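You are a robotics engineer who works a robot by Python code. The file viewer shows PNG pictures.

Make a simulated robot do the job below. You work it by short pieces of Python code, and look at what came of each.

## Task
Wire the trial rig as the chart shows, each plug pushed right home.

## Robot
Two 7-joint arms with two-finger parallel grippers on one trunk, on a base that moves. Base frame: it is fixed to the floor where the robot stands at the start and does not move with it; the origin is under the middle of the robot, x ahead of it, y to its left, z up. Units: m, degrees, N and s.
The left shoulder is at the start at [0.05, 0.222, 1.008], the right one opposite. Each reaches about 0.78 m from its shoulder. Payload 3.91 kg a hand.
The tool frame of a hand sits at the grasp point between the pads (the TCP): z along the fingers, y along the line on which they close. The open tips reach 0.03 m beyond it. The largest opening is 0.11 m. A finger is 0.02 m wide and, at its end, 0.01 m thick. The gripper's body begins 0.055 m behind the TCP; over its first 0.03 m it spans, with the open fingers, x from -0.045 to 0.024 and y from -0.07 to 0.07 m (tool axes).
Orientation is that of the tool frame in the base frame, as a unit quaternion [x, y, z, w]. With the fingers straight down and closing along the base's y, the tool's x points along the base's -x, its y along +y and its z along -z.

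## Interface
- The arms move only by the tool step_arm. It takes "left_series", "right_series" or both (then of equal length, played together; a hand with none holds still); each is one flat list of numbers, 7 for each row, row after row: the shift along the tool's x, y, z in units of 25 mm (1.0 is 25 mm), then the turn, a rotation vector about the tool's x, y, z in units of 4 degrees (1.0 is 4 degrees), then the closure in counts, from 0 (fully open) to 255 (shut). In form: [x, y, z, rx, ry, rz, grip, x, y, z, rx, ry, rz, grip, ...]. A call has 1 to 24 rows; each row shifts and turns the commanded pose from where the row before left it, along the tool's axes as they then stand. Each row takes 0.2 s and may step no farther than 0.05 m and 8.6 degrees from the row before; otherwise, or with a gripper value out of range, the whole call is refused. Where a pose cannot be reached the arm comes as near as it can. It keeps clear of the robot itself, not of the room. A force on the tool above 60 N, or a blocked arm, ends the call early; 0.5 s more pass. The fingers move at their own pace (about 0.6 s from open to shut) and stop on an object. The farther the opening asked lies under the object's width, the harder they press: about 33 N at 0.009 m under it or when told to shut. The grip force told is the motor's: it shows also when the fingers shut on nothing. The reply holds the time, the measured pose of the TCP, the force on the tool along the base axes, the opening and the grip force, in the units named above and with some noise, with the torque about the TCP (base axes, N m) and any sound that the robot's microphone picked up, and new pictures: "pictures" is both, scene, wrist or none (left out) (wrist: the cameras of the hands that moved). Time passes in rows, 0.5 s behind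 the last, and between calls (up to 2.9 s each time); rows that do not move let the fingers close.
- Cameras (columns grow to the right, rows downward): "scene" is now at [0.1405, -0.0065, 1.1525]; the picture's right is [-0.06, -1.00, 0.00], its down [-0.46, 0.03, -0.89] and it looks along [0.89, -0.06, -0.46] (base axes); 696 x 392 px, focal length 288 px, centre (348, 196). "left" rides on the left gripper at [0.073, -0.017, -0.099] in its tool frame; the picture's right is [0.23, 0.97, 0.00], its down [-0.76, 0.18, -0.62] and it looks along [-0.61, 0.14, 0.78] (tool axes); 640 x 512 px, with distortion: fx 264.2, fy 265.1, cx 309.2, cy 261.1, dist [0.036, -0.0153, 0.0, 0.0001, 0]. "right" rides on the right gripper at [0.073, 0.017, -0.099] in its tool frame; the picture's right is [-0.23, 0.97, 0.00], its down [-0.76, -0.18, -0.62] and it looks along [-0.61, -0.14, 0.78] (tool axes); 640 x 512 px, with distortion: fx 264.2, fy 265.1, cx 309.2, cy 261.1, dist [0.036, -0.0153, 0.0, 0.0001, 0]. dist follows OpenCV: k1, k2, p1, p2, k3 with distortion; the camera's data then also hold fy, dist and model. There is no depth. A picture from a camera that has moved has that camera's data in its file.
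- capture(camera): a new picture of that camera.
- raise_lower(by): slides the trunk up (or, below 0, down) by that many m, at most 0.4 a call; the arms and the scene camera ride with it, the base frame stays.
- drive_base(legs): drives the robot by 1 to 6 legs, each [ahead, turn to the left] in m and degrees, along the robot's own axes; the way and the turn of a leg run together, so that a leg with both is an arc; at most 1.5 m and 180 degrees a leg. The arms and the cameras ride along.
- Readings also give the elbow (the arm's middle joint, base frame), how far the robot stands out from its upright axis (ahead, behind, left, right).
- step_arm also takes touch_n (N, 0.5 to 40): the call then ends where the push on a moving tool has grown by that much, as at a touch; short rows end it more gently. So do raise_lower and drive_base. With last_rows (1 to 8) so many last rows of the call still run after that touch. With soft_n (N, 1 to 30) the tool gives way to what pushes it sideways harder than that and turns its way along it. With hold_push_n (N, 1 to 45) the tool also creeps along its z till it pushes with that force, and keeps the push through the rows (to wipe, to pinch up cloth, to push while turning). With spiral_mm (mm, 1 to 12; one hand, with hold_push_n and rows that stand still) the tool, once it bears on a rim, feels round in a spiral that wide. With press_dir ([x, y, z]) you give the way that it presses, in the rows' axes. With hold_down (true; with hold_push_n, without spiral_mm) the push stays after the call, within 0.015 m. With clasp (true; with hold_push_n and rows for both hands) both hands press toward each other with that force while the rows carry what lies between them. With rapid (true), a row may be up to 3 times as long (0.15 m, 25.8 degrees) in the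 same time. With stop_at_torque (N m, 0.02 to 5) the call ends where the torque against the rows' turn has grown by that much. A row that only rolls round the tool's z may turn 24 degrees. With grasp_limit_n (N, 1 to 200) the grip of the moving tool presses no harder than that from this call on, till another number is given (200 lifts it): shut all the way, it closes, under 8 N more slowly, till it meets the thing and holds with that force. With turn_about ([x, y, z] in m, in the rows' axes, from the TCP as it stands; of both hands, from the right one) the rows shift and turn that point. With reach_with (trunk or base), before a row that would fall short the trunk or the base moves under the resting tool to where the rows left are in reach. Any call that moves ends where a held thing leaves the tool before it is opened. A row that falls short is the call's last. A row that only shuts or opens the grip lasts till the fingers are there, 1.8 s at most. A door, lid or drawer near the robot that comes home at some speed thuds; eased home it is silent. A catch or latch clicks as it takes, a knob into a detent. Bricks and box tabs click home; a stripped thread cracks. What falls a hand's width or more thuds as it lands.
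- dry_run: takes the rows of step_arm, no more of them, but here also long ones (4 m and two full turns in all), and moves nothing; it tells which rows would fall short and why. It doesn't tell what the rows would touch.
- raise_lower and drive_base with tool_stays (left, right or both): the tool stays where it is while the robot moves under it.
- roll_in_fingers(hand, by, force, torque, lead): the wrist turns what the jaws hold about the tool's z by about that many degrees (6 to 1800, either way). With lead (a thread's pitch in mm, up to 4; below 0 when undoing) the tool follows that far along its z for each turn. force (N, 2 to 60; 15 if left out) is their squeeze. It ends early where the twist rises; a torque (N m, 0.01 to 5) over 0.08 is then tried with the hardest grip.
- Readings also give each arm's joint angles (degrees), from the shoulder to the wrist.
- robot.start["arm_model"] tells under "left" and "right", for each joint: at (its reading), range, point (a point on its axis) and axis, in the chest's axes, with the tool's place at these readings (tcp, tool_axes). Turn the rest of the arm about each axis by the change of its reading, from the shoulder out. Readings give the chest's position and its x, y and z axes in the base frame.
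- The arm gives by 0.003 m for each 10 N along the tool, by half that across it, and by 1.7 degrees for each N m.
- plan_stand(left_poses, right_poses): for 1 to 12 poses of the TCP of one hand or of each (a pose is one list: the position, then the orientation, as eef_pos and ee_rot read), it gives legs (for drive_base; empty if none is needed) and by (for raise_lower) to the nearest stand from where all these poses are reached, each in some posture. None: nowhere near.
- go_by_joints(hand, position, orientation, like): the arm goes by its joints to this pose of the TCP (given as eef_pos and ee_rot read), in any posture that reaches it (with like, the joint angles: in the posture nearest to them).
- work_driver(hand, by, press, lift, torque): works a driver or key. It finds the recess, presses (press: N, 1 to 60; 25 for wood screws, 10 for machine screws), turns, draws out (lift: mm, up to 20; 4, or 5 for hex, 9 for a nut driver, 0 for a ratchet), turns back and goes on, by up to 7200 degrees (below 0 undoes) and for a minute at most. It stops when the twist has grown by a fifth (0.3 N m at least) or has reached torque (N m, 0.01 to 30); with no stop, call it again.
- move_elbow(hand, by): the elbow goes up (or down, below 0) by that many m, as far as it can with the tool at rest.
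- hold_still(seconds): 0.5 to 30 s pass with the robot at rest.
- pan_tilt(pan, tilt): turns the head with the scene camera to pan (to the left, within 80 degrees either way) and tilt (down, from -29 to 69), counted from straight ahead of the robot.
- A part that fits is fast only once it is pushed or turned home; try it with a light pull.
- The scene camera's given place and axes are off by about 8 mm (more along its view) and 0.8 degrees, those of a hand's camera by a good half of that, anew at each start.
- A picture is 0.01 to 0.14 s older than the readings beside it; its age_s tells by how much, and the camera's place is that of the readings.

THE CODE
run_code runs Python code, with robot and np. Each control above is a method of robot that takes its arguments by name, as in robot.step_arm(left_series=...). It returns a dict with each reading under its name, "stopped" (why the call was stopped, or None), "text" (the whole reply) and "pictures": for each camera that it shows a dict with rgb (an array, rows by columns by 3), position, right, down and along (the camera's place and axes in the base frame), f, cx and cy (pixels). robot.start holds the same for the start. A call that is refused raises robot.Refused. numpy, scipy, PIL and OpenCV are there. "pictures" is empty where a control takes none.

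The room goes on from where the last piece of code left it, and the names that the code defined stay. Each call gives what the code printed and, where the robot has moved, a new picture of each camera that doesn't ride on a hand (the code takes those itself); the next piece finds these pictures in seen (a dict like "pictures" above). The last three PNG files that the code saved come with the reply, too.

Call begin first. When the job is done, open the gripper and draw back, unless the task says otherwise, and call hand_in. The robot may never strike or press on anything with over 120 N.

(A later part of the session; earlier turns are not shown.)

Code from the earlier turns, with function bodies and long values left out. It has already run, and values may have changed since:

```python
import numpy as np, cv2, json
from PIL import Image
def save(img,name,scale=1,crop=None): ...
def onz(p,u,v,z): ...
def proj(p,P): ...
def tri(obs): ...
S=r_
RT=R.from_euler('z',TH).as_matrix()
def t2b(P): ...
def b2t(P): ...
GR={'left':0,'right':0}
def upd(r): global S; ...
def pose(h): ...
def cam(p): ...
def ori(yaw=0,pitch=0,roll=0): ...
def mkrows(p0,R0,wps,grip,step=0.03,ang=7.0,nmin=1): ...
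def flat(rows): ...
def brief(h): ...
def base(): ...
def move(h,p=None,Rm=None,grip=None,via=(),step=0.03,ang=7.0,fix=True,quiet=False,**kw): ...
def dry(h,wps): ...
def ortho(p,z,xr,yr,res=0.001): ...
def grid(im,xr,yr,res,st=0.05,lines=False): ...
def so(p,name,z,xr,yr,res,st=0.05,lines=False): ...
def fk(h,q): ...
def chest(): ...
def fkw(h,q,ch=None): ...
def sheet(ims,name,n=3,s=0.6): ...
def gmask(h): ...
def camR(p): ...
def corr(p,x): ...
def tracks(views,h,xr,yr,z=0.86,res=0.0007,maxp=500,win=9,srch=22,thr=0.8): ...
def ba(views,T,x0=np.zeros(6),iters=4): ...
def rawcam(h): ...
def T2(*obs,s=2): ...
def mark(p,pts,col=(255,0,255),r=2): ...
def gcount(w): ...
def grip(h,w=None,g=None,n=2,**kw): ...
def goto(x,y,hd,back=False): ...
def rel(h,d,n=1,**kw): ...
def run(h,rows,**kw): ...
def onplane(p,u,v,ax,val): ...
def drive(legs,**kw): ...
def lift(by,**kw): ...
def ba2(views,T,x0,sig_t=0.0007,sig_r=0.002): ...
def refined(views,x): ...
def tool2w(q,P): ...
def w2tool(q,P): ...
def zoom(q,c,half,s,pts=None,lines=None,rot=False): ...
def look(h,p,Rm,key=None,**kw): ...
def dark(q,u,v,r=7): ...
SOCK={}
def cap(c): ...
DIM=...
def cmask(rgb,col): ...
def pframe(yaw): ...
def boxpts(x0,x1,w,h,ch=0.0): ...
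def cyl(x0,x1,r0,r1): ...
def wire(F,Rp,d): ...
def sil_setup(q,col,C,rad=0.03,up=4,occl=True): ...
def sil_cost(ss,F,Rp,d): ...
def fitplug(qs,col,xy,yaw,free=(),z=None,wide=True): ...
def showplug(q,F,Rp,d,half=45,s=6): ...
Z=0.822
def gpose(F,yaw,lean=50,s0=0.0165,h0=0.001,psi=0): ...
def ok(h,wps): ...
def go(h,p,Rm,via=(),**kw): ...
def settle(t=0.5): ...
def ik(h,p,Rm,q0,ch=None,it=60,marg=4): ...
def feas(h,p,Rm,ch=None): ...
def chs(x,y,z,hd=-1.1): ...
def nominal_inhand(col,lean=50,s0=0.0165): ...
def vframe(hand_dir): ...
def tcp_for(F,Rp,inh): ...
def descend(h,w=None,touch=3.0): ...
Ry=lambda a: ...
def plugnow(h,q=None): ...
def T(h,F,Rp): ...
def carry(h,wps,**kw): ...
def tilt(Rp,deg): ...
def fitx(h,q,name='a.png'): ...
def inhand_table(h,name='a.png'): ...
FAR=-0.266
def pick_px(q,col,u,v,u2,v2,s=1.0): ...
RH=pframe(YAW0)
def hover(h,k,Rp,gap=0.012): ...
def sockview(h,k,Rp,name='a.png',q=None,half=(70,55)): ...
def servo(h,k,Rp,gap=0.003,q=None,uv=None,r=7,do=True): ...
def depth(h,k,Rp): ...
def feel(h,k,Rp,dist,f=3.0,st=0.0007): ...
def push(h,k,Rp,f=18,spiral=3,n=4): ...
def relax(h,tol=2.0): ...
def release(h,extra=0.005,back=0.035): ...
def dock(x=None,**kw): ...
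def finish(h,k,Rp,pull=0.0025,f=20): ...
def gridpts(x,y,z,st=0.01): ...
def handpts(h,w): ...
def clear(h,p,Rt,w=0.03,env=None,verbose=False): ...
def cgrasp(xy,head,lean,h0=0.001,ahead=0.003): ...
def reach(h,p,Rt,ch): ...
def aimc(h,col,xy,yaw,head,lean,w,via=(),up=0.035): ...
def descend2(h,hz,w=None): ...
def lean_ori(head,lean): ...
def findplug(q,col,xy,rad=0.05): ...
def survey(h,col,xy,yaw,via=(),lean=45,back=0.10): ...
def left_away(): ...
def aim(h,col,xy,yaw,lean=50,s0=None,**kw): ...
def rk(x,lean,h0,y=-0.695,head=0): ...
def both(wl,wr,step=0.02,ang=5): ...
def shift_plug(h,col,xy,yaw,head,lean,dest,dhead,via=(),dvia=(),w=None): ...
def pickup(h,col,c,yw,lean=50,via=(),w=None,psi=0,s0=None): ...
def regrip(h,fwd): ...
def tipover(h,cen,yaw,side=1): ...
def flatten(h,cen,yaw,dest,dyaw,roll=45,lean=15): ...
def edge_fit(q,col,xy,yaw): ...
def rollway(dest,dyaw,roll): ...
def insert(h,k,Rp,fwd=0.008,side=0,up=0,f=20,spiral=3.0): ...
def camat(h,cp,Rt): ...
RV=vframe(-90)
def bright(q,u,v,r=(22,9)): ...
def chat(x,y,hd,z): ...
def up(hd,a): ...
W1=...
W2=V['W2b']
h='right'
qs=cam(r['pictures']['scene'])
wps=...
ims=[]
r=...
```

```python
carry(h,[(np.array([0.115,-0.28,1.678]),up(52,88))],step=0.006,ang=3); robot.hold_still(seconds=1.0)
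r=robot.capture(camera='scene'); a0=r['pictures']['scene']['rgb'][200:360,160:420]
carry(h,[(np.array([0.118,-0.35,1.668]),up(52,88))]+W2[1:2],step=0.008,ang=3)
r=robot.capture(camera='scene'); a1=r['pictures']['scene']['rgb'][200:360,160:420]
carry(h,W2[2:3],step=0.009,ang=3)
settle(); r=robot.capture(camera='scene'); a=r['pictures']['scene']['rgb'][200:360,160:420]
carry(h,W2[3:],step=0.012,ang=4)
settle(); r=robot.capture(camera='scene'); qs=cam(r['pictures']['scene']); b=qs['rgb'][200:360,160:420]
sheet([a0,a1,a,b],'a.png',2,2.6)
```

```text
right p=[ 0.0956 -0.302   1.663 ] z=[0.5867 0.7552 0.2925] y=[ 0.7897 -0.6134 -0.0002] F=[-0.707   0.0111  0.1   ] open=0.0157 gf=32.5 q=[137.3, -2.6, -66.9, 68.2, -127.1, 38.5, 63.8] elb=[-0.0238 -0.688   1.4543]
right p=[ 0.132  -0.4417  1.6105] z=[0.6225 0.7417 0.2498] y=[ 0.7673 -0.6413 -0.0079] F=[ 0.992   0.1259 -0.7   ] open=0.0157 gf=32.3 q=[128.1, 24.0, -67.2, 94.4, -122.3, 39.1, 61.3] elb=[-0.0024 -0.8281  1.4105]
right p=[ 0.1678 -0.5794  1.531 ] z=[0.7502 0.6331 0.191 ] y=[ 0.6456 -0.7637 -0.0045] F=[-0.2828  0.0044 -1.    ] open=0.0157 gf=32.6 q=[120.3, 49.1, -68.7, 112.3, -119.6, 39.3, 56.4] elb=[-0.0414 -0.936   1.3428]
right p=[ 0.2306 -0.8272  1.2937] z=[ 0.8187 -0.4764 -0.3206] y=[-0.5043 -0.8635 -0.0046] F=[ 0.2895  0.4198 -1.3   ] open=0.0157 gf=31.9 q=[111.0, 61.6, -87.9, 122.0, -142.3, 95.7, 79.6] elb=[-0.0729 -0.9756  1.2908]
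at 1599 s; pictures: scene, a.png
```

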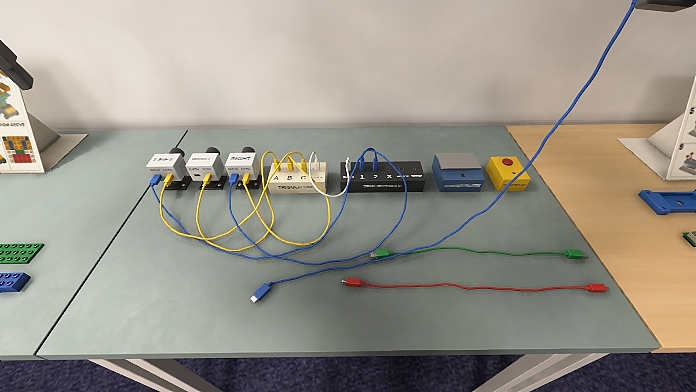

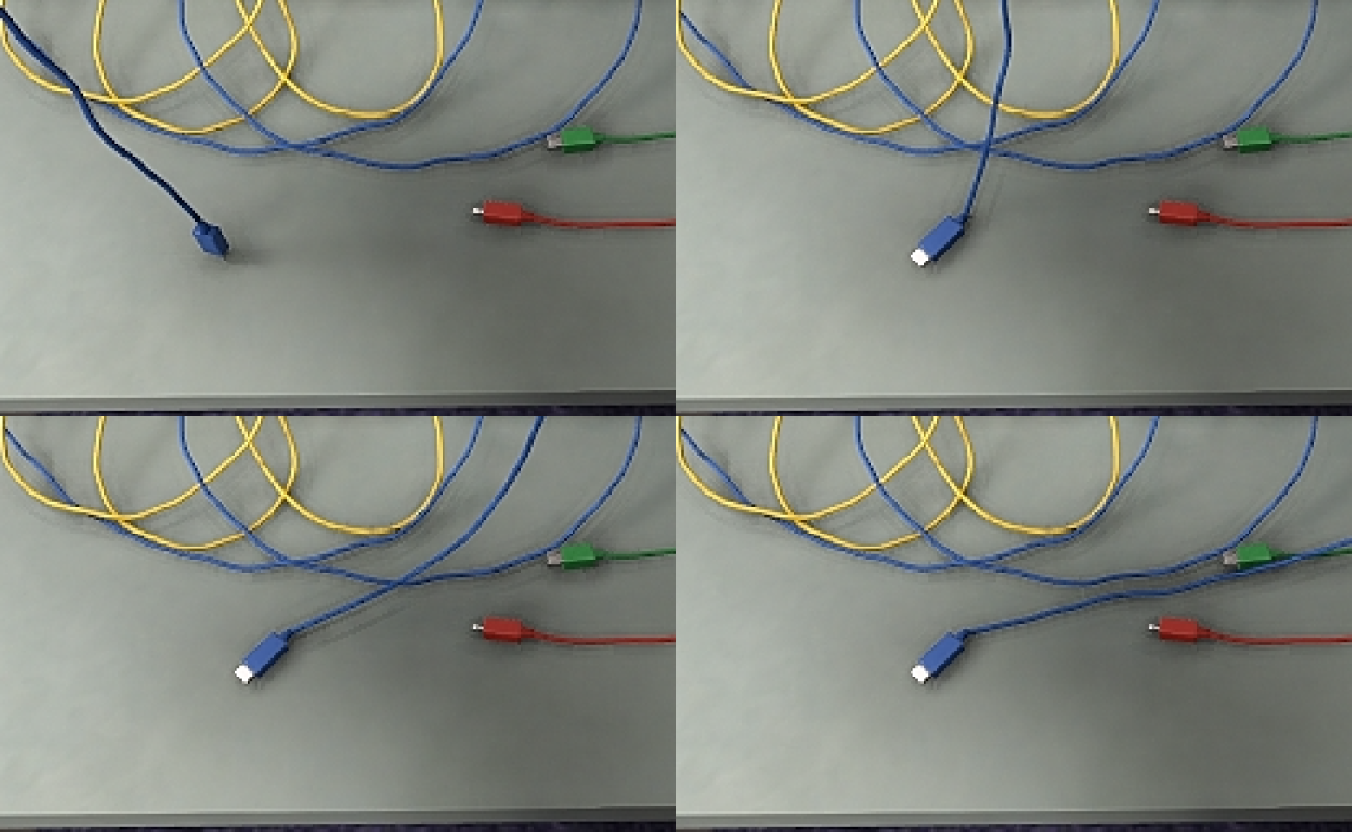

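```python
P=onz(qs,262,291,Z+0.005); print(P)
lift(1.11-base()[2],tool_stays='right'); print(brief('left')); print(brief('right'))
h='left'; GR[h]=gcount(0.06); p,Rt=cgrasp(P[:2],95,25)
go(h,p-Rt[:,2]*0.05+[0,0,0.04],Rt,via=[(np.array([0.17,-0.2,1.05]),lean_ori(60,20))],fix=False); settle(); q=cap(h)
save(q,'b.png',1.5,(0,0,640,340))
c,yw=findplug(q,'blue',P[:2]); F,yw,_=fitplug(q,'blue',c,yw); c=(F-pframe(yw)[:,0]*0.0145)[:2]; print(c,yw); save(showplug(q,F,pframe(yw),DIM['blue']),'a.png')
```

```text
[ 0.1285 -0.3373  0.827 ]
chest z 1.1129 [-0.2687 -0.4946] []
left p=[ 0.1942 -0.0602  1.1005] z=[ 0.2433  0.0975 -0.965 ] y=[ 0.3507 -0.9364 -0.0061] F=[-0.2895 -0.4198  0.9   ] open=0.11 gf=0.1 q=[136.1, 69.1, -116.7, 89.6, -84.6, 95.4, 38.3] elb=[-0.1187 -0.0038  1.1932]
right p=[ 0.2306 -0.8261  1.2936] z=[ 0.8192 -0.4754 -0.3208] y=[-0.5029 -0.8643 -0.0035] F=[ 0.6374  0.0607 -0.3   ] open=0.0157 gf=32.7 q=[123.0, 53.8, -81.7, 106.9, -132.0, 99.2, 65.8] elb=[-0.064  -0.949   1.2213]
left p=[ 0.1282 -0.3655  0.9381] z=[-0.0398  0.4259 -0.9039] y=[ 0.9962  0.0866 -0.003 ] F=[ 0.2021 -0.6396  0.6   ] open=0.0596 gf=0.2 q=[114.7, 20.0, -118.8, 105.1, -74.8, 91.2, 171.5] elb=[ 0.0526 -0.1925  1.2179]
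[ 0.1242 -0.3363] 138.58551433547265
at 1605 s; pictures: scene, b.png, a.png
```

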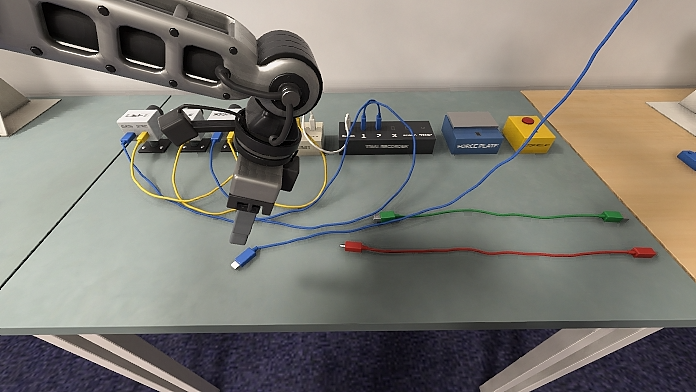

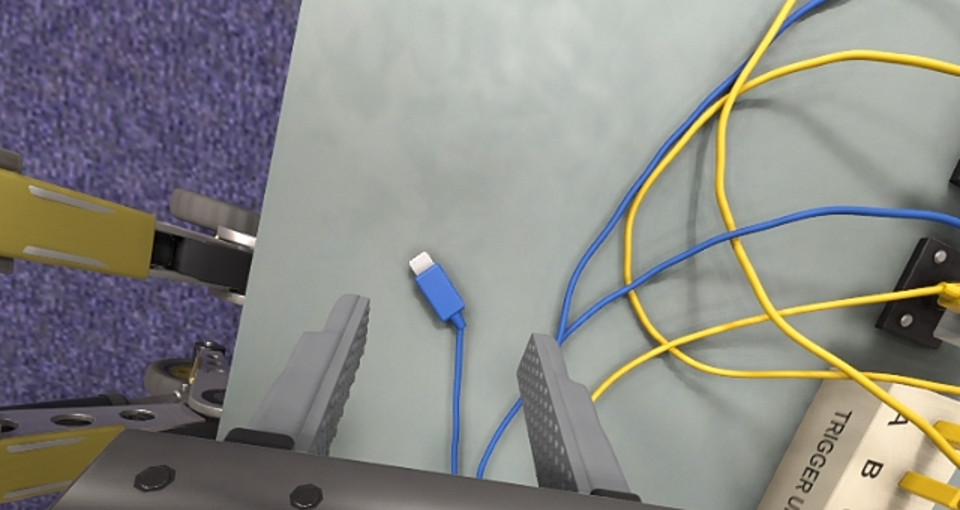

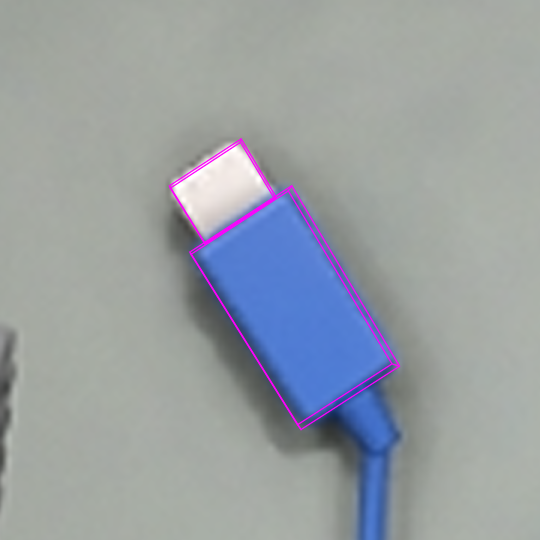

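```python
shift_plug('left','blue',c,yw,93,25,np.array([0.125,-0.275]),88,w=0.04)
c,yw=survey('left','blue',np.array([0.125,-0.275]),85)
```

```text
left p=[ 0.1252 -0.3577  0.8875] z=[-0.0212  0.4258 -0.9046] y=[0.9982 0.059  0.0044] F=[-0.1525 -0.7048 -0.4   ] open=0.0396 gf=0.2 q=[112.4, 18.1, -126.1, 106.6, -78.9, 82.6, 172.9] elb=[ 0.061  -0.2019  1.2102]
centre [ 0.1237 -0.3372] 138.8
at [-1.0988  0.6869  1.9377] [-0.2175  0.1095 -0.13  ]
held 0.0317
survey [ 0.1262 -0.2775] 130.3
at 1618 s; pictures: scene, a.png, b.png
```

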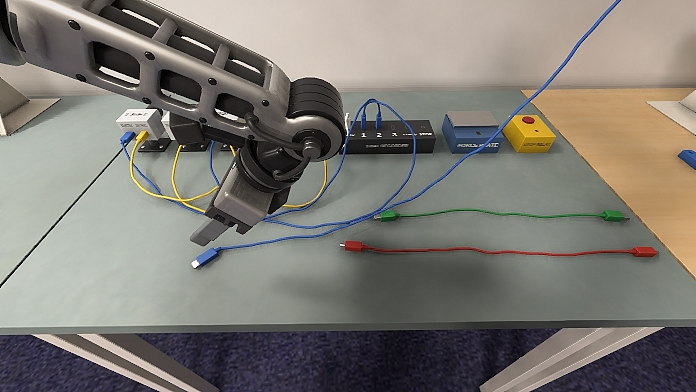

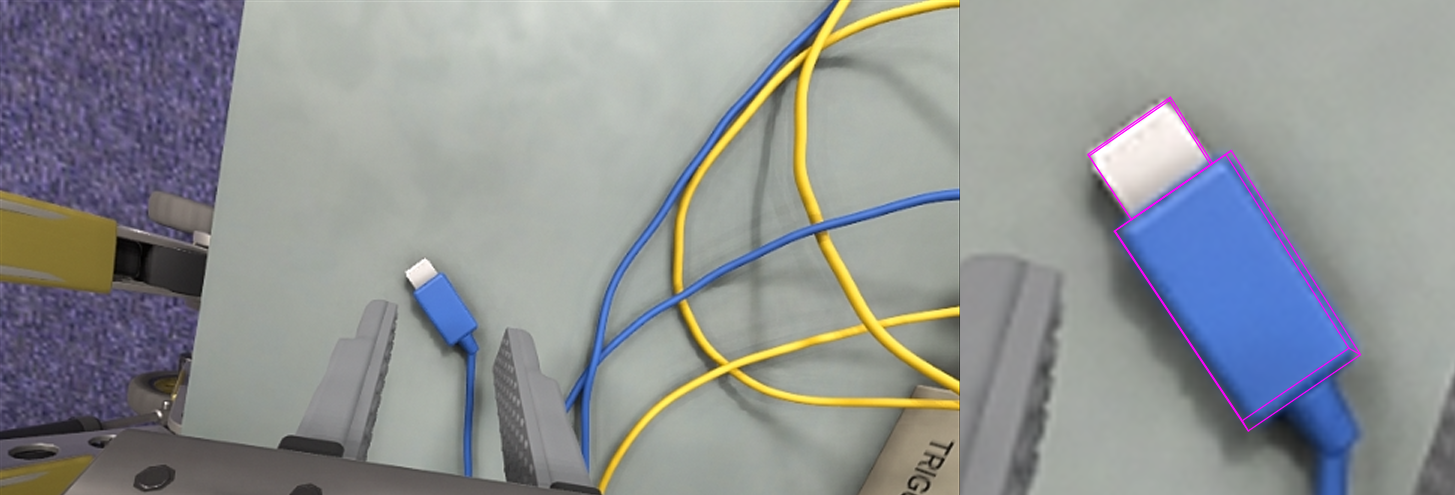

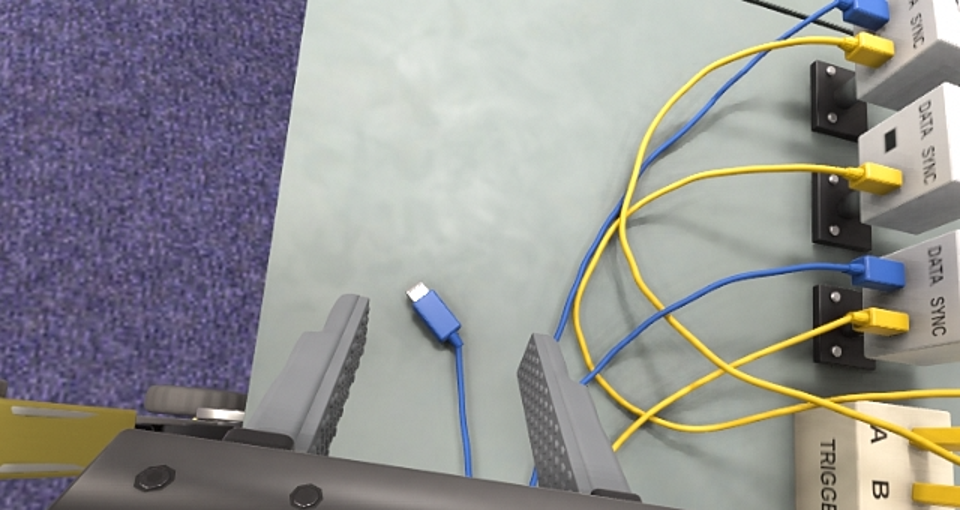

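```python
shift_plug('left','blue',c,yw,100,25,np.array([0.13,-0.265]),66,w=0.04)
c,yw=survey('left','blue',np.array([0.13,-0.265]),80)
```

```text
left p=[ 0.1288 -0.2976  0.886 ] z=[-0.0717  0.4193 -0.905 ] y=[0.9848 0.1734 0.0023] F=[0.4287 0.2761 0.3   ] open=0.04 gf=0.0 q=[111.3, 29.6, -126.8, 109.1, -82.9, 85.3, 172.6] elb=[ 0.0449 -0.1439  1.1963]
centre [ 0.1251 -0.2762] 132.5
at [0.2794 0.8353 1.0377] [ 0.0535 -0.1989 -0.37  ]
held 0.0157
survey [ 0.1251 -0.2838] 90.1
at 1633 s; pictures: scene, a.png, b.png
```

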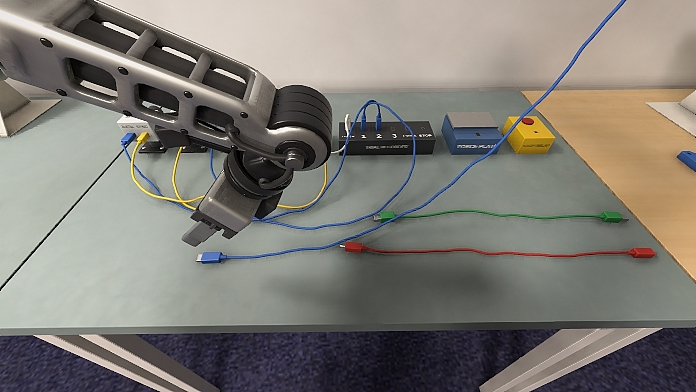

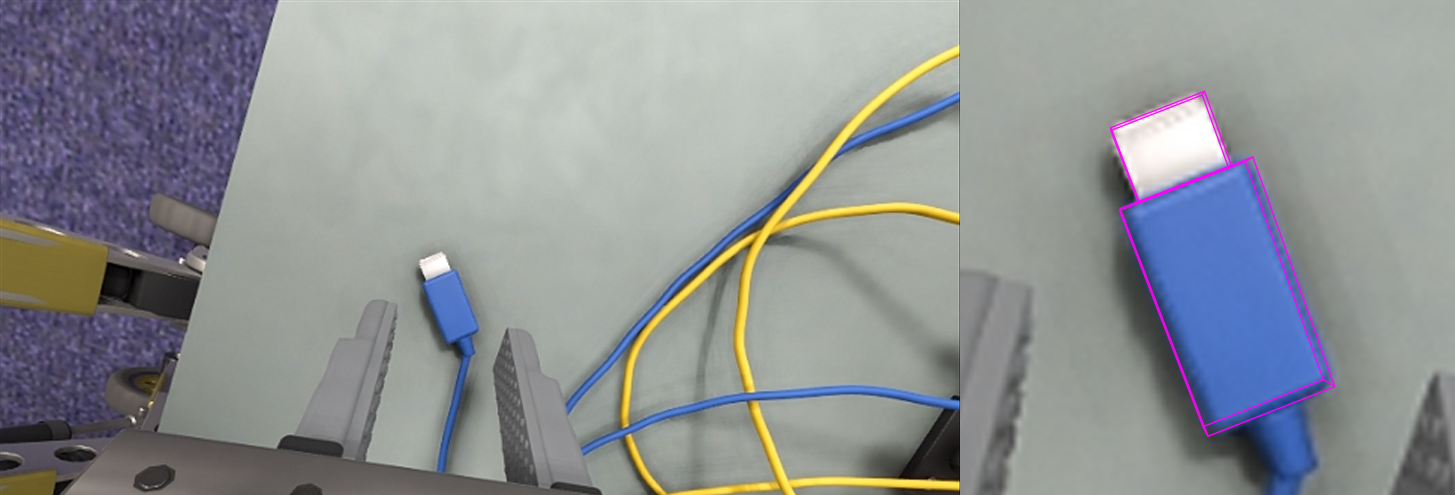

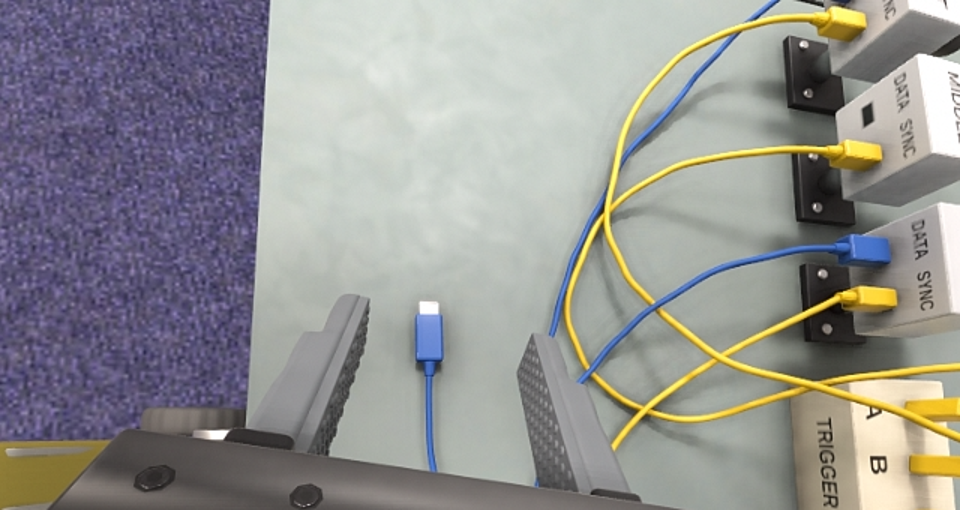

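```python
q=pickup('left','blue',c,yw,psi=-3,s0=0.0175)
```

```text
plug [ 0.126  -0.2677  0.827 ] 90.0
left p=[ 0.1249 -0.3312  0.8724] z=[ 0.042   0.764  -0.6438] y=[ 0.9985 -0.0556 -0.0009] F=[0.4331 0.559  0.2   ] open=0.032 gf=0.1 q=[112.5, 0.7, -139.5, 101.8, -77.8, 89.6, 172.4] elb=[ 0.0668 -0.288   1.2089]
  !! stopped in row 12 (left hand): the force on the tool changed by as much as was asked; the commanded pose now lies on the row's line, as far along as the tool got []
table at [-0.4712 -1.5343 -1.6227] [-0.074 -0.211  0.8  ]
now [-1.3915 -1.5905 -1.5227] [-0.0528  0.2413 -0.28  ]
in hand F [ 5.2754 -0.4089 38.7941] axis [ 0.6373 -0.      0.7706] open 0.016 gf 33.0
left p=[ 0.1259 -0.3019  0.8475] z=[ 0.0364  0.7669 -0.6407] y=[ 0.9984 -0.0553 -0.0095] F=[ 0.5656 -0.0089 -0.8   ] open=0.016 gf=33.0 q=[111.0, 1.0, -145.5, 102.2, -80.0, 84.3, 172.4] elb=[ 0.0706 -0.2841  1.2027]
front face ahead of finger corner 4.1508593546831225
at 1642 s; pictures: scene, a.png
```

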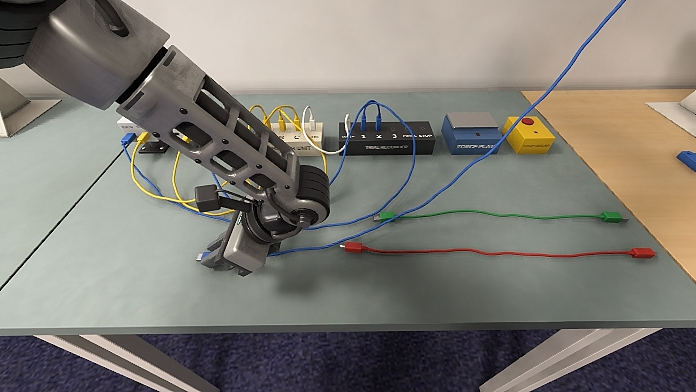

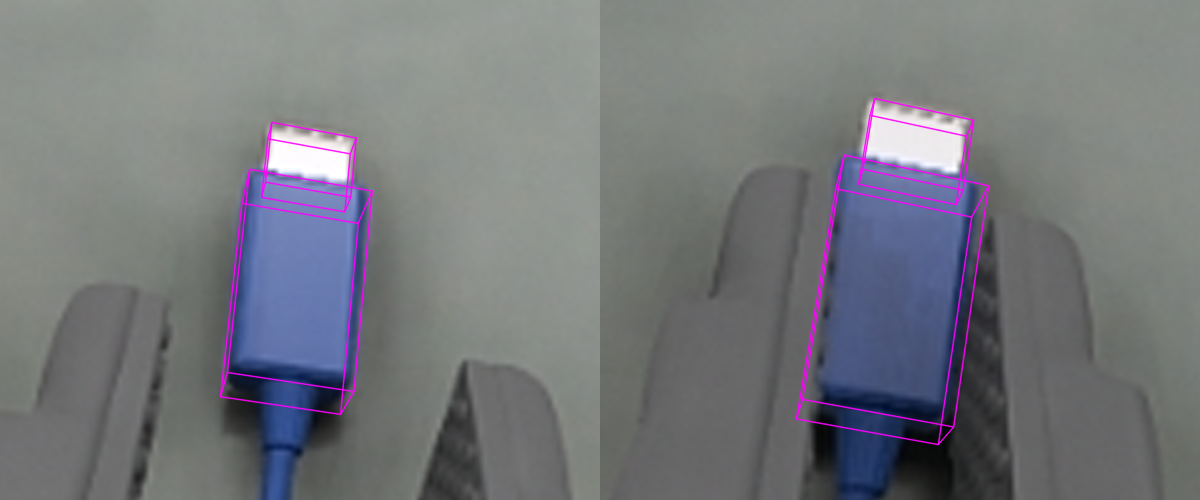

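```python
carry('left',[(np.array([0.125,-0.265,0.865]),pframe(87))],step=0.012,quiet=True)
both([(np.array([0.13,-0.17,0.875]),pframe(92))],[(np.array([0.27,-0.86,1.13]),up(-55,35))],step=0.015,ang=4)
both([(np.array([0.14,-0.085,0.875]),pframe(95))],[(np.array([0.275,-0.86,0.97]),up(-72,15))],step=0.015,ang=4)
both([(np.array([0.14,-0.065,0.865]),pframe(97))],[(np.array([0.275,-0.865,0.85]),up(-80,0))],step=0.015,ang=4)
h='right'
carry(h,[(np.array([0.275,-0.867,Z+0.0062]),up(-78,0))],step=0.005,fix=True)
grip(h,0.026,n=3); p_,R_=pose(h); go(h,p_+[0,0,0.03],R_,fix=False,quiet=True,step=0.01)
c,yw=survey(h,'blue',np.array([0.272,-0.856]),-78)
```

```text
left p=[ 0.1298 -0.2037  0.8946] z=[-0.0329  0.7698 -0.6374] y=[ 0.9993  0.0349 -0.0094] F=[-0.4309 -0.4175  0.6   ] open=0.016 gf=33.0 q=[112.2, 29.0, -137.7, 110.1, -94.5, 98.9, 166.0] elb=[ 0.0416 -0.1468  1.1991]
right p=[ 0.2523 -0.8348  1.1426] z=[ 0.4627 -0.663  -0.5885] y=[-0.8205 -0.5716 -0.0012] F=[ 0.137 -0.285  0.1  ] open=0.0157 gf=32.1 q=[119.2, 46.0, -101.6, 99.7, -122.7, 107.4, 95.1] elb=[-0.0229 -0.9239  1.2168]
left p=[ 0.1438 -0.1172  0.8979] z=[-0.0782  0.7645 -0.6399] y=[ 0.9959  0.0891 -0.0152] F=[ 0.0718  0.0696 -0.3   ] open=0.0159 gf=33.1 q=[109.8, 45.3, -135.5, 106.7, -107.1, 102.0, 154.0] elb=[ 0.0025 -0.0778  1.1752]
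right p=[ 0.2686 -0.8376  0.9924] z=[ 0.1708 -0.5268 -0.8326] y=[-0.9538 -0.3005 -0.0055] F=[-0.2088  0.2154 -0.4   ] open=0.0157 gf=32.6 q=[100.9, 43.4, -99.3, 86.1, -113.3, 101.6, 110.9] elb=[ 0.0048 -0.9113  1.1557]
left p=[ 0.1437 -0.0983  0.8858] z=[-0.0948  0.7687 -0.6325] y=[ 0.9929  0.1185 -0.0049] F=[-1.3444 -0.0496  0.5   ] open=0.0159 gf=32.2 q=[109.6, 48.3, -134.9, 105.3, -109.0, 102.8, 152.3] elb=[-0.0067 -0.0648  1.1566]
right p=[ 0.2725 -0.8462  0.8784] z=[ 0.0601 -0.3172 -0.9464] y=[-0.9846 -0.1747 -0.004 ] F=[ 0.   0.  -0.2] open=0.0157 gf=32.1 q=[92.0, 43.9, -101.5, 76.4, -103.8, 87.5, 113.0] elb=[ 0.006  -0.9128  1.1034]
right p=[ 0.272  -0.8504  0.8547] z=[ 0.0598 -0.3164 -0.9467] y=[-0.9801 -0.1985  0.0045] F=[-0.3613 -0.4894 -1.    ] open=0.0157 gf=31.9 q=[89.5, 43.9, -102.1, 75.3, -104.9, 84.7, 111.6] elb=[ 0.0094 -0.9126  1.0956]
survey [ 0.2722 -0.8544] -73.7
at 1656 s; pictures: scene, b.png
```

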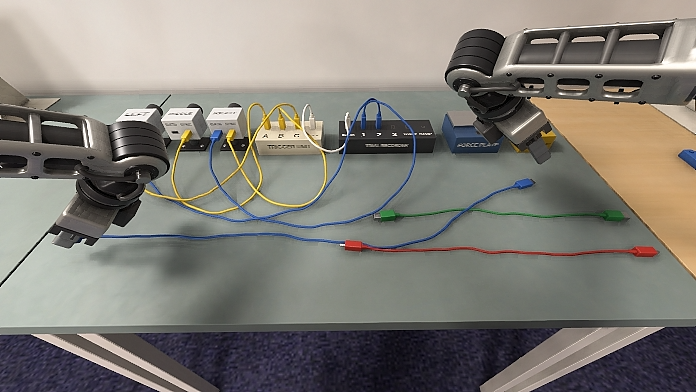

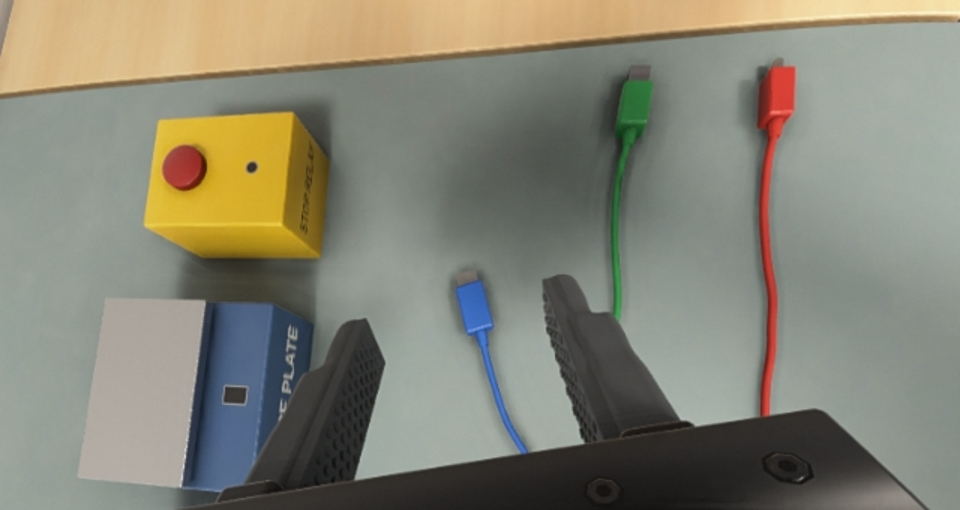

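```python
q=pickup('right','blue',c,yw,s0=0.018)
```

```text
plug [ 0.2789 -0.868   0.827 ] -73.7
right p=[ 0.2592 -0.8126  0.8734] z=[ 0.2091 -0.7365 -0.6433] y=[-0.9603 -0.279   0.0073] F=[-0.7026  0.2939  0.4   ] open=0.0308 gf=0.1 q=[91.4, 33.1, -113.6, 86.8, -126.1, 99.7, 130.5] elb=[ 0.0392 -0.8702  1.1081]
table at [-0.9763 -0.1231 -1.9227] [-1.1423 -0.6892  1.8   ]
no touch!
now [-1.0458 -0.0513 -1.8227] [ 0.3563 -0.7269  0.84  ]
in hand F [ 5.7762 -1.0474 38.6939] axis [0.6453 0.     0.7639] open 0.0159 gf 33.3
right p=[ 0.2683 -0.8353  0.8468] z=[ 0.2133 -0.7332 -0.6457] y=[-0.9588 -0.2842  0.006 ] F=[-0.0851 -0.918  -0.3   ] open=0.0159 gf=33.3 q=[88.7, 33.7, -115.5, 82.2, -128.5, 93.9, 129.0] elb=[ 0.0344 -0.8696  1.0961]
front face ahead of finger corner 4.29789907843991
at 1666 s; pictures: scene, a.png
```

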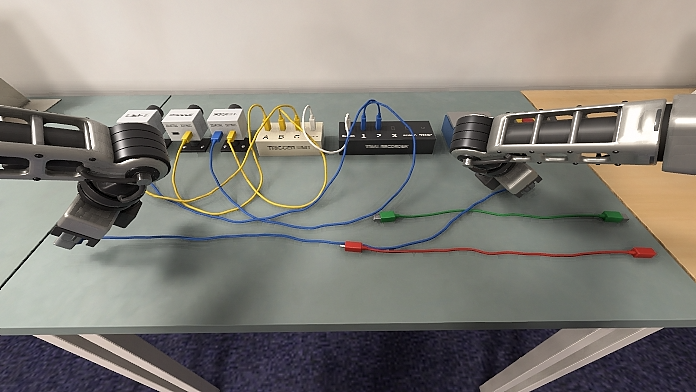

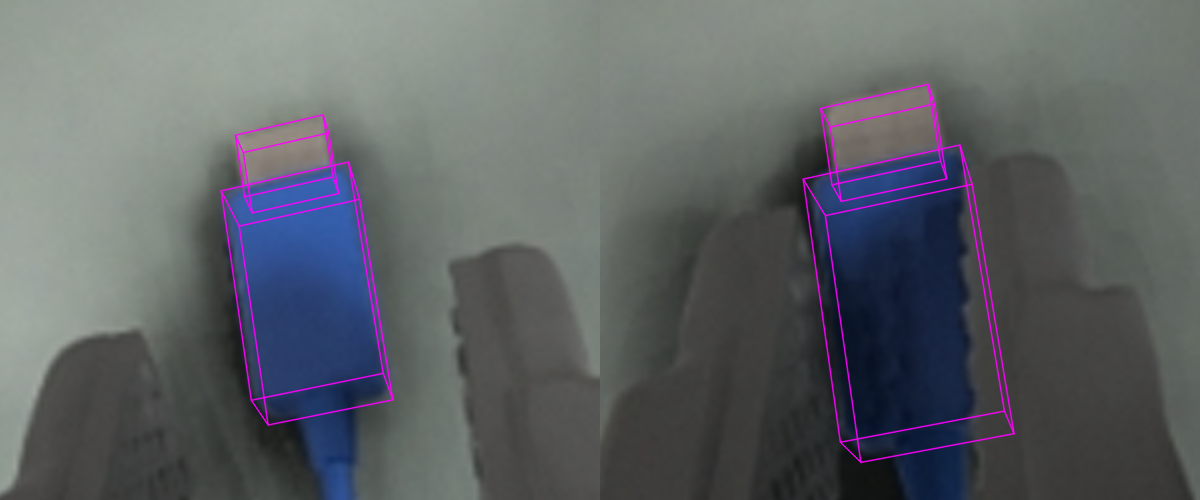

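```python
carry('right',[(np.array([0.277,-0.86,0.88]),pframe(-70))],step=0.012,quiet=True)
both([(np.array([0.19,-0.085,0.905]),pframe(70))],[(np.array([0.28,-0.83,0.94]),pframe(-58))],step=0.015)
both([(np.array([0.28,-0.115,0.915]),pframe(28))],[(np.array([0.295,-0.785,0.95]),pframe(-40))],step=0.015)
both([(np.array([0.355,-0.133,0.895]),RH)],[(np.array([0.31,-0.75,0.955]),pframe(-25))],step=0.015)
carry('left',[hover('left','MD',RH,0.010)],step=0.006,fix=True,touch_n=4)
q=sockview('left','MD',RH); e=servo('left','MD',RH,q=q,do=False,r=10)
```

```text
left p=[ 0.1784 -0.116   0.9266] z=[ 0.2529  0.7244 -0.6413] y=[ 0.9412 -0.3378 -0.0103] F=[-0.3502  0.2177  0.2   ] open=0.0159 gf=33.3 q=[114.1, 53.1, -131.6, 115.1, -123.6, 98.2, 132.8] elb=[-0.028  -0.05    1.1719]
right p=[ 0.2612 -0.8016  0.9596] z=[ 0.4011 -0.653  -0.6424] y=[-0.8491 -0.5282  0.0067] F=[-0.0607  0.6374  0.    ] open=0.0159 gf=33.8 q=[103.7, 39.5, -112.9, 100.4, -126.3, 98.1, 117.7] elb=[ 0.0158 -0.8968  1.155 ]
left p=[ 0.2516 -0.1313  0.9339] z=[ 0.6776  0.3691 -0.6361] y=[ 0.4719 -0.8816 -0.0089] F=[ 0.2873  0.2784 -0.1   ] open=0.016 gf=32.7 q=[110.0, 65.7, -125.0, 115.4, -143.6, 68.1, 95.7] elb=[-0.0741 -0.0133  1.1461]
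right p=[ 0.2697 -0.7617  0.9687] z=[ 0.5828 -0.4941 -0.6452] y=[-0.6405 -0.7679  0.0095] F=[ 0.6285 -0.5049  0.3   ] open=0.0159 gf=33.0 q=[105.6, 40.9, -113.1, 106.9, -130.5, 89.0, 108.8] elb=[ 0.009  -0.9028  1.1686]
left p=[ 0.3226 -0.132   0.9189] z=[ 0.7677 -0.0116 -0.6408] y=[-0.0272 -0.9995 -0.0145] F=[-0.7944 -1.0483 -0.5   ] open=0.0159 gf=33.6 q=[104.8, 65.2, -122.5, 96.4, -129.8, 31.9, 57.6] elb=[-0.0696 -0.0152  1.1361]
right p=[ 0.2793 -0.7361  0.9756] z=[ 0.6897 -0.3244 -0.6473] y=[-0.4271 -0.9042 -0.0019] F=[ 0.4982  0.2043 -0.1   ] open=0.0159 gf=32.6 q=[106.6, 43.3, -112.6, 109.8, -133.1, 78.9, 99.6] elb=[ 0.001  -0.9145  1.1667]
left p=[ 0.3576 -0.1345  0.8956] z=[ 0.7739 -0.0027 -0.6333] y=[-0.0155 -0.9998 -0.0146] F=[ 0.0629 -0.496  -0.5   ] open=0.0159 gf=33.1 q=[98.7, 58.0, -120.8, 85.9, -130.0, 27.4, 59.3] elb=[-0.0339 -0.0336  1.1256]
hole-map [ 0.     -0.3988 -2.0782]  shift(axis,side,up) [ 8.1014  0.0089 -1.9276]  tilt [ 0.3 -0.2  0.1]
at 1676 s; pictures: scene, a.png
```

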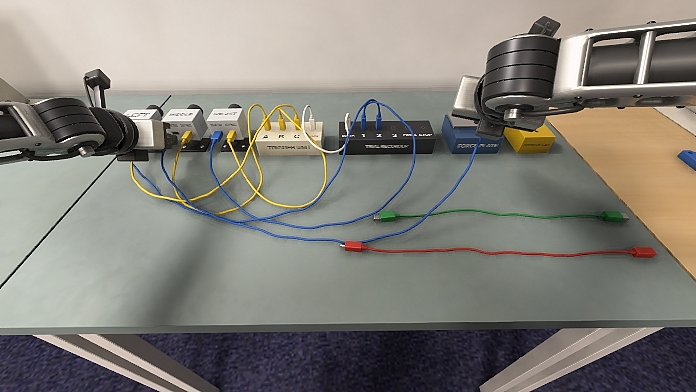

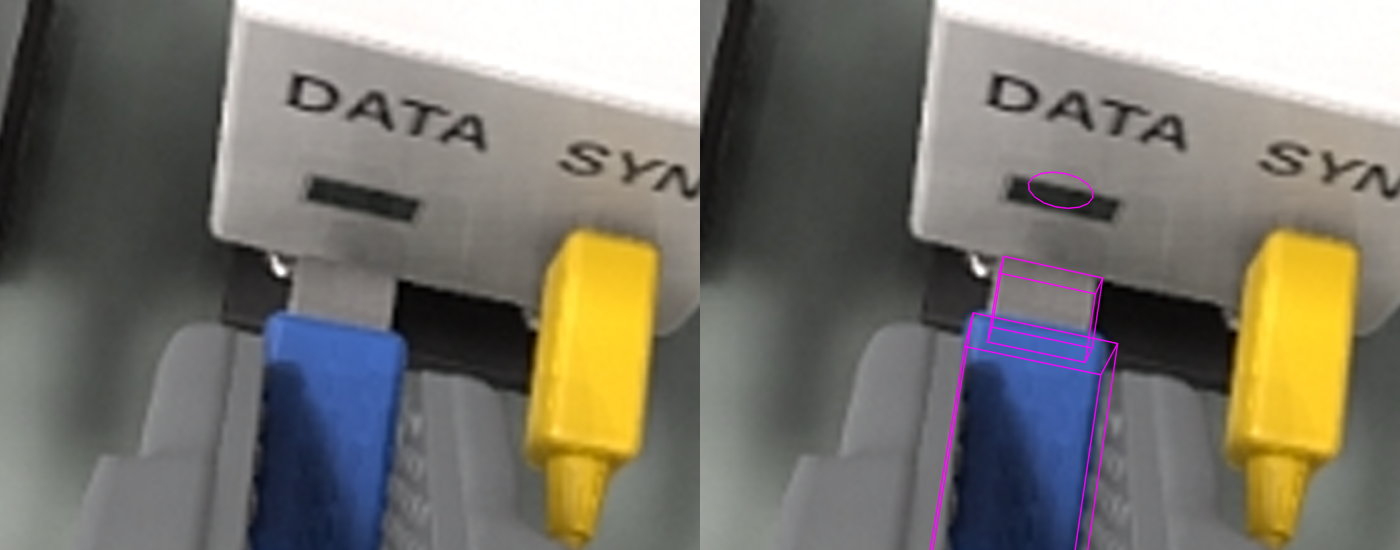

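```python
print(insert('left','MD',RH,fwd=0.007,side=-0.0005,up=-0.0012))
```

```text
tip rel socket [-3.9  0.3 -1. ] force [ 0.   0.1 -0.1] M [-0.02 -0.04  0.01] open 0.0159
  !! stopped in row 7 (left hand): the force on the tool changed by as much as was asked; the commanded pose now lies on the row's line, as far along as the tool got []
tip rel socket [-1.3 -1.4  0. ] force [-0.1  0.9  1.7] M [ 0.07 -0.11  0.11] open 0.0159
on the rim: search
  !! stopped in row 4 (left hand): it sank and bears again, or is held from two sides; the commanded pose is now the measured one ['the left tool went since the first touch: [0.0051, 0.0078, 0.0035]', 'heard: snap']
stopped in row 4 (left hand): it sank and bears again, or is held from two sides; the commanded pose is now the measured one
tip rel socket [ 7.  -0.9 -0.4] force [-9.2  1.3  2.8] M [ 0.04 -0.13  0.1 ] open 0.0156
tip rel socket [ 7.  -0.9 -0.4] force [-4.3  1.   4. ] M [ 0.01 -0.08  0.11] open 0.0156
(True, np.float64(0.006965344411853294))
at 1684 s; pictures: scene, a.png
```

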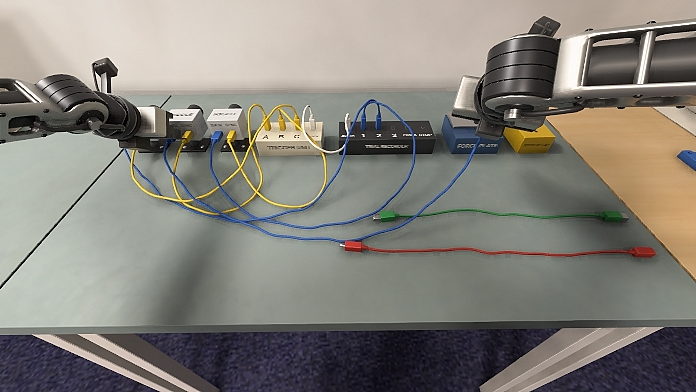

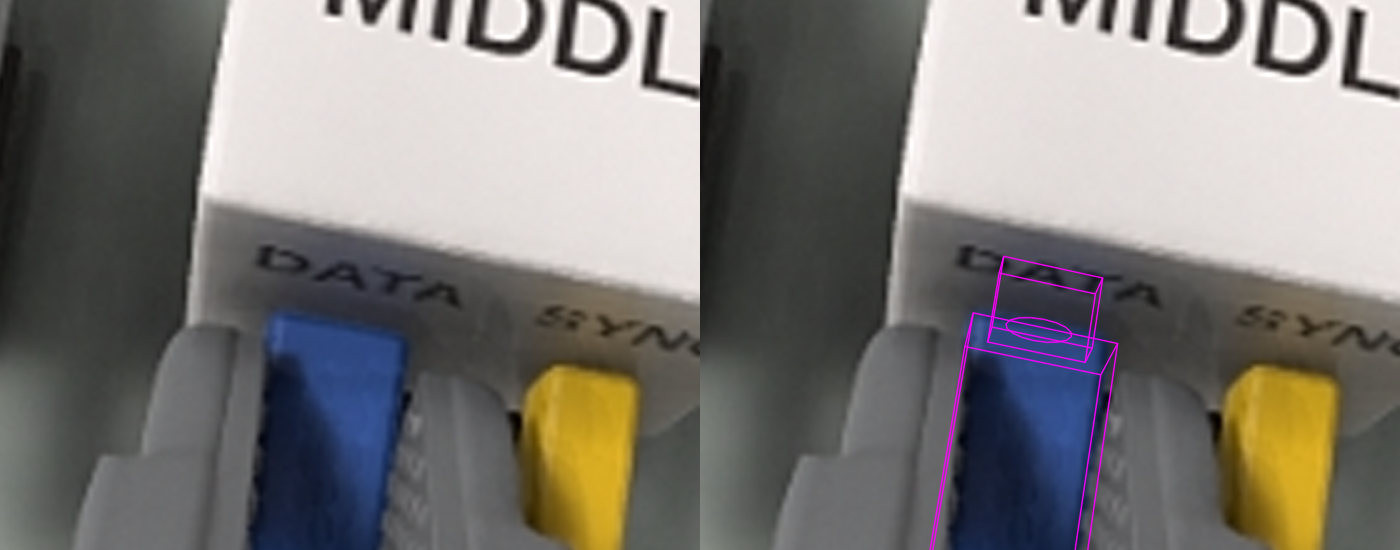

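```python
q=finish('left','MD',RH)
h='left'; p_,R_=pose(h); go(h,p_+[-0.01,0,0.07],R_,fix=False,quiet=True,step=0.02); GR[h]=0
p,Rt=camat(h,[0.408,-0.145,1.11],lean_ori(0,25))
go(h,p,Rt,fix=False); settle(); q=cap(h); print(q['position'])
save(zoom(q,proj(q,SOCK['MD']+[0,-0.015,0]),(170,70),4),'a.png')
```

```text
tip rel socket [ 7.  -0.9 -0.4] force [-4.3  1.   4. ] M [ 0.01 -0.08  0.11] open 0.0156
pull: tip rel socket [ 6.9 -1.  -0.4] force [-0.8  1.3  3.7] M [ 0.01 -0.17  0.08] open 0.0156
tip rel socket [ 7.1 -0.8 -0.5] force [-16.2   0.3   6.5] M [-0.04  0.13  0.05] open 0.0156
press: tip rel socket [ 7.1 -0.8 -0.5] force [-17.5  -0.2   6.4] M [-0.03  0.16  0.05] open 0.0156
relaxed [-3.6  0.7  0.6]
open 0.0217 [-0.3  0.1 -0.3]
left p=[ 0.3842 -0.1631  0.9895] z=[ 0.4237 -0.0045 -0.9058] y=[ 0.0037 -1.      0.0067] F=[ 0.3435 -0.6419  0.2   ] open=0.11 gf=0.0 q=[108.6, 39.9, -116.1, 59.1, -78.2, 61.6, 18.4] elb=[ 0.0186 -0.1011  1.1758]
[ 0.4082 -0.1492  1.1164]
at 1698 s; pictures: scene, a.png
```

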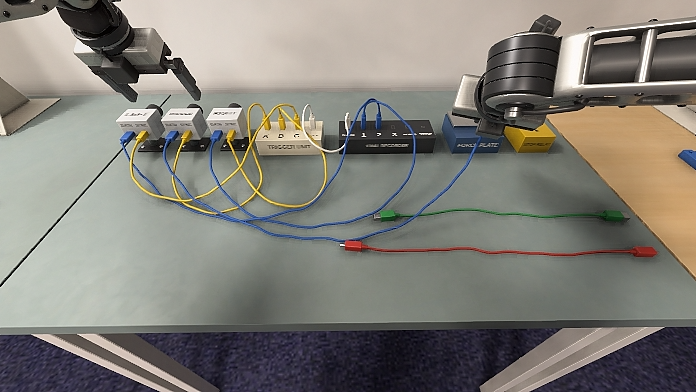

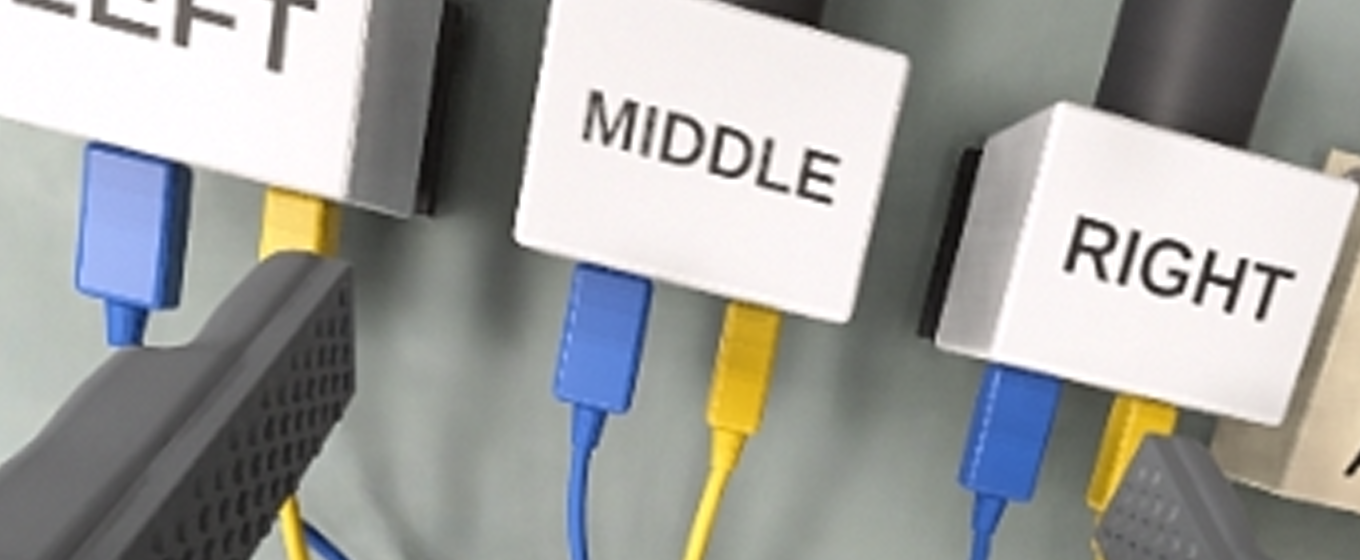

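```python
go('left',[0.2,-0.06,1.10],lean_ori(20,15),fix=False,quiet=True)
dock(tool_stays='right'); print(base())
Fh,_=hover('right','D3',RV,0.045)
wps=[(np.array([0.345,-0.73,0.965]),tilt(pframe(-35),40)),(np.array([0.395,-0.685,0.95]),tilt(pframe(-70),70)),(Fh+[0,-0.02,0],RV)]
carry('right',wps,step=0.015)
settle(); q=cap('right'); save(q,'b.png',2,(0,0,640,360)); print(np.array(S['right_mean force'])@RT)
carry('right',[hover('right','D3',RV,0.03),hover('right','D3',RV,0.009)],step=0.006,fix=True,touch_n=4)
q=sockview('right','D3',RV,half=(55,45)); print(proj(q,SOCK['D3']))
im=np.array(Image.open('a.png')); save(im,'a.png',1.25)
```

```text
base [-0.1473 -0.496 ] -0.7 1.1111 dt 3.0 []
base [-0.1383 -0.4954] -0.6 1.11 dt 0.9 []
(array([-0.1383, -0.4954]), np.float64(-0.6000000000000014), 1.11)
right p=[ 0.4283 -0.653   0.9478] z=[ 0.0101  0.6457 -0.7635] y=[-0.9998  0.0185  0.0024] F=[ 0.2088 -0.2154 -0.2   ] open=0.0158 gf=33.2 q=[87.2, 36.6, -88.3, 64.0, -54.9, 71.8, 111.3] elb=[ 0.1634 -0.8864  1.0987]
[-0.013   0.0709 -0.14  ]
right p=[ 0.4285 -0.6325  0.9132] z=[ 0.0086  0.6434 -0.7655] y=[-1.      0.0071 -0.0053] F=[-0.1347  0.4264 -0.3   ] open=0.0158 gf=33.1 q=[83.8, 34.0, -89.0, 63.3, -56.2, 67.8, 110.0] elb=[ 0.1629 -0.8748  1.082 ]
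[295.0401 169.3831]
at 1712 s; pictures: scene, b.png, a.png
```

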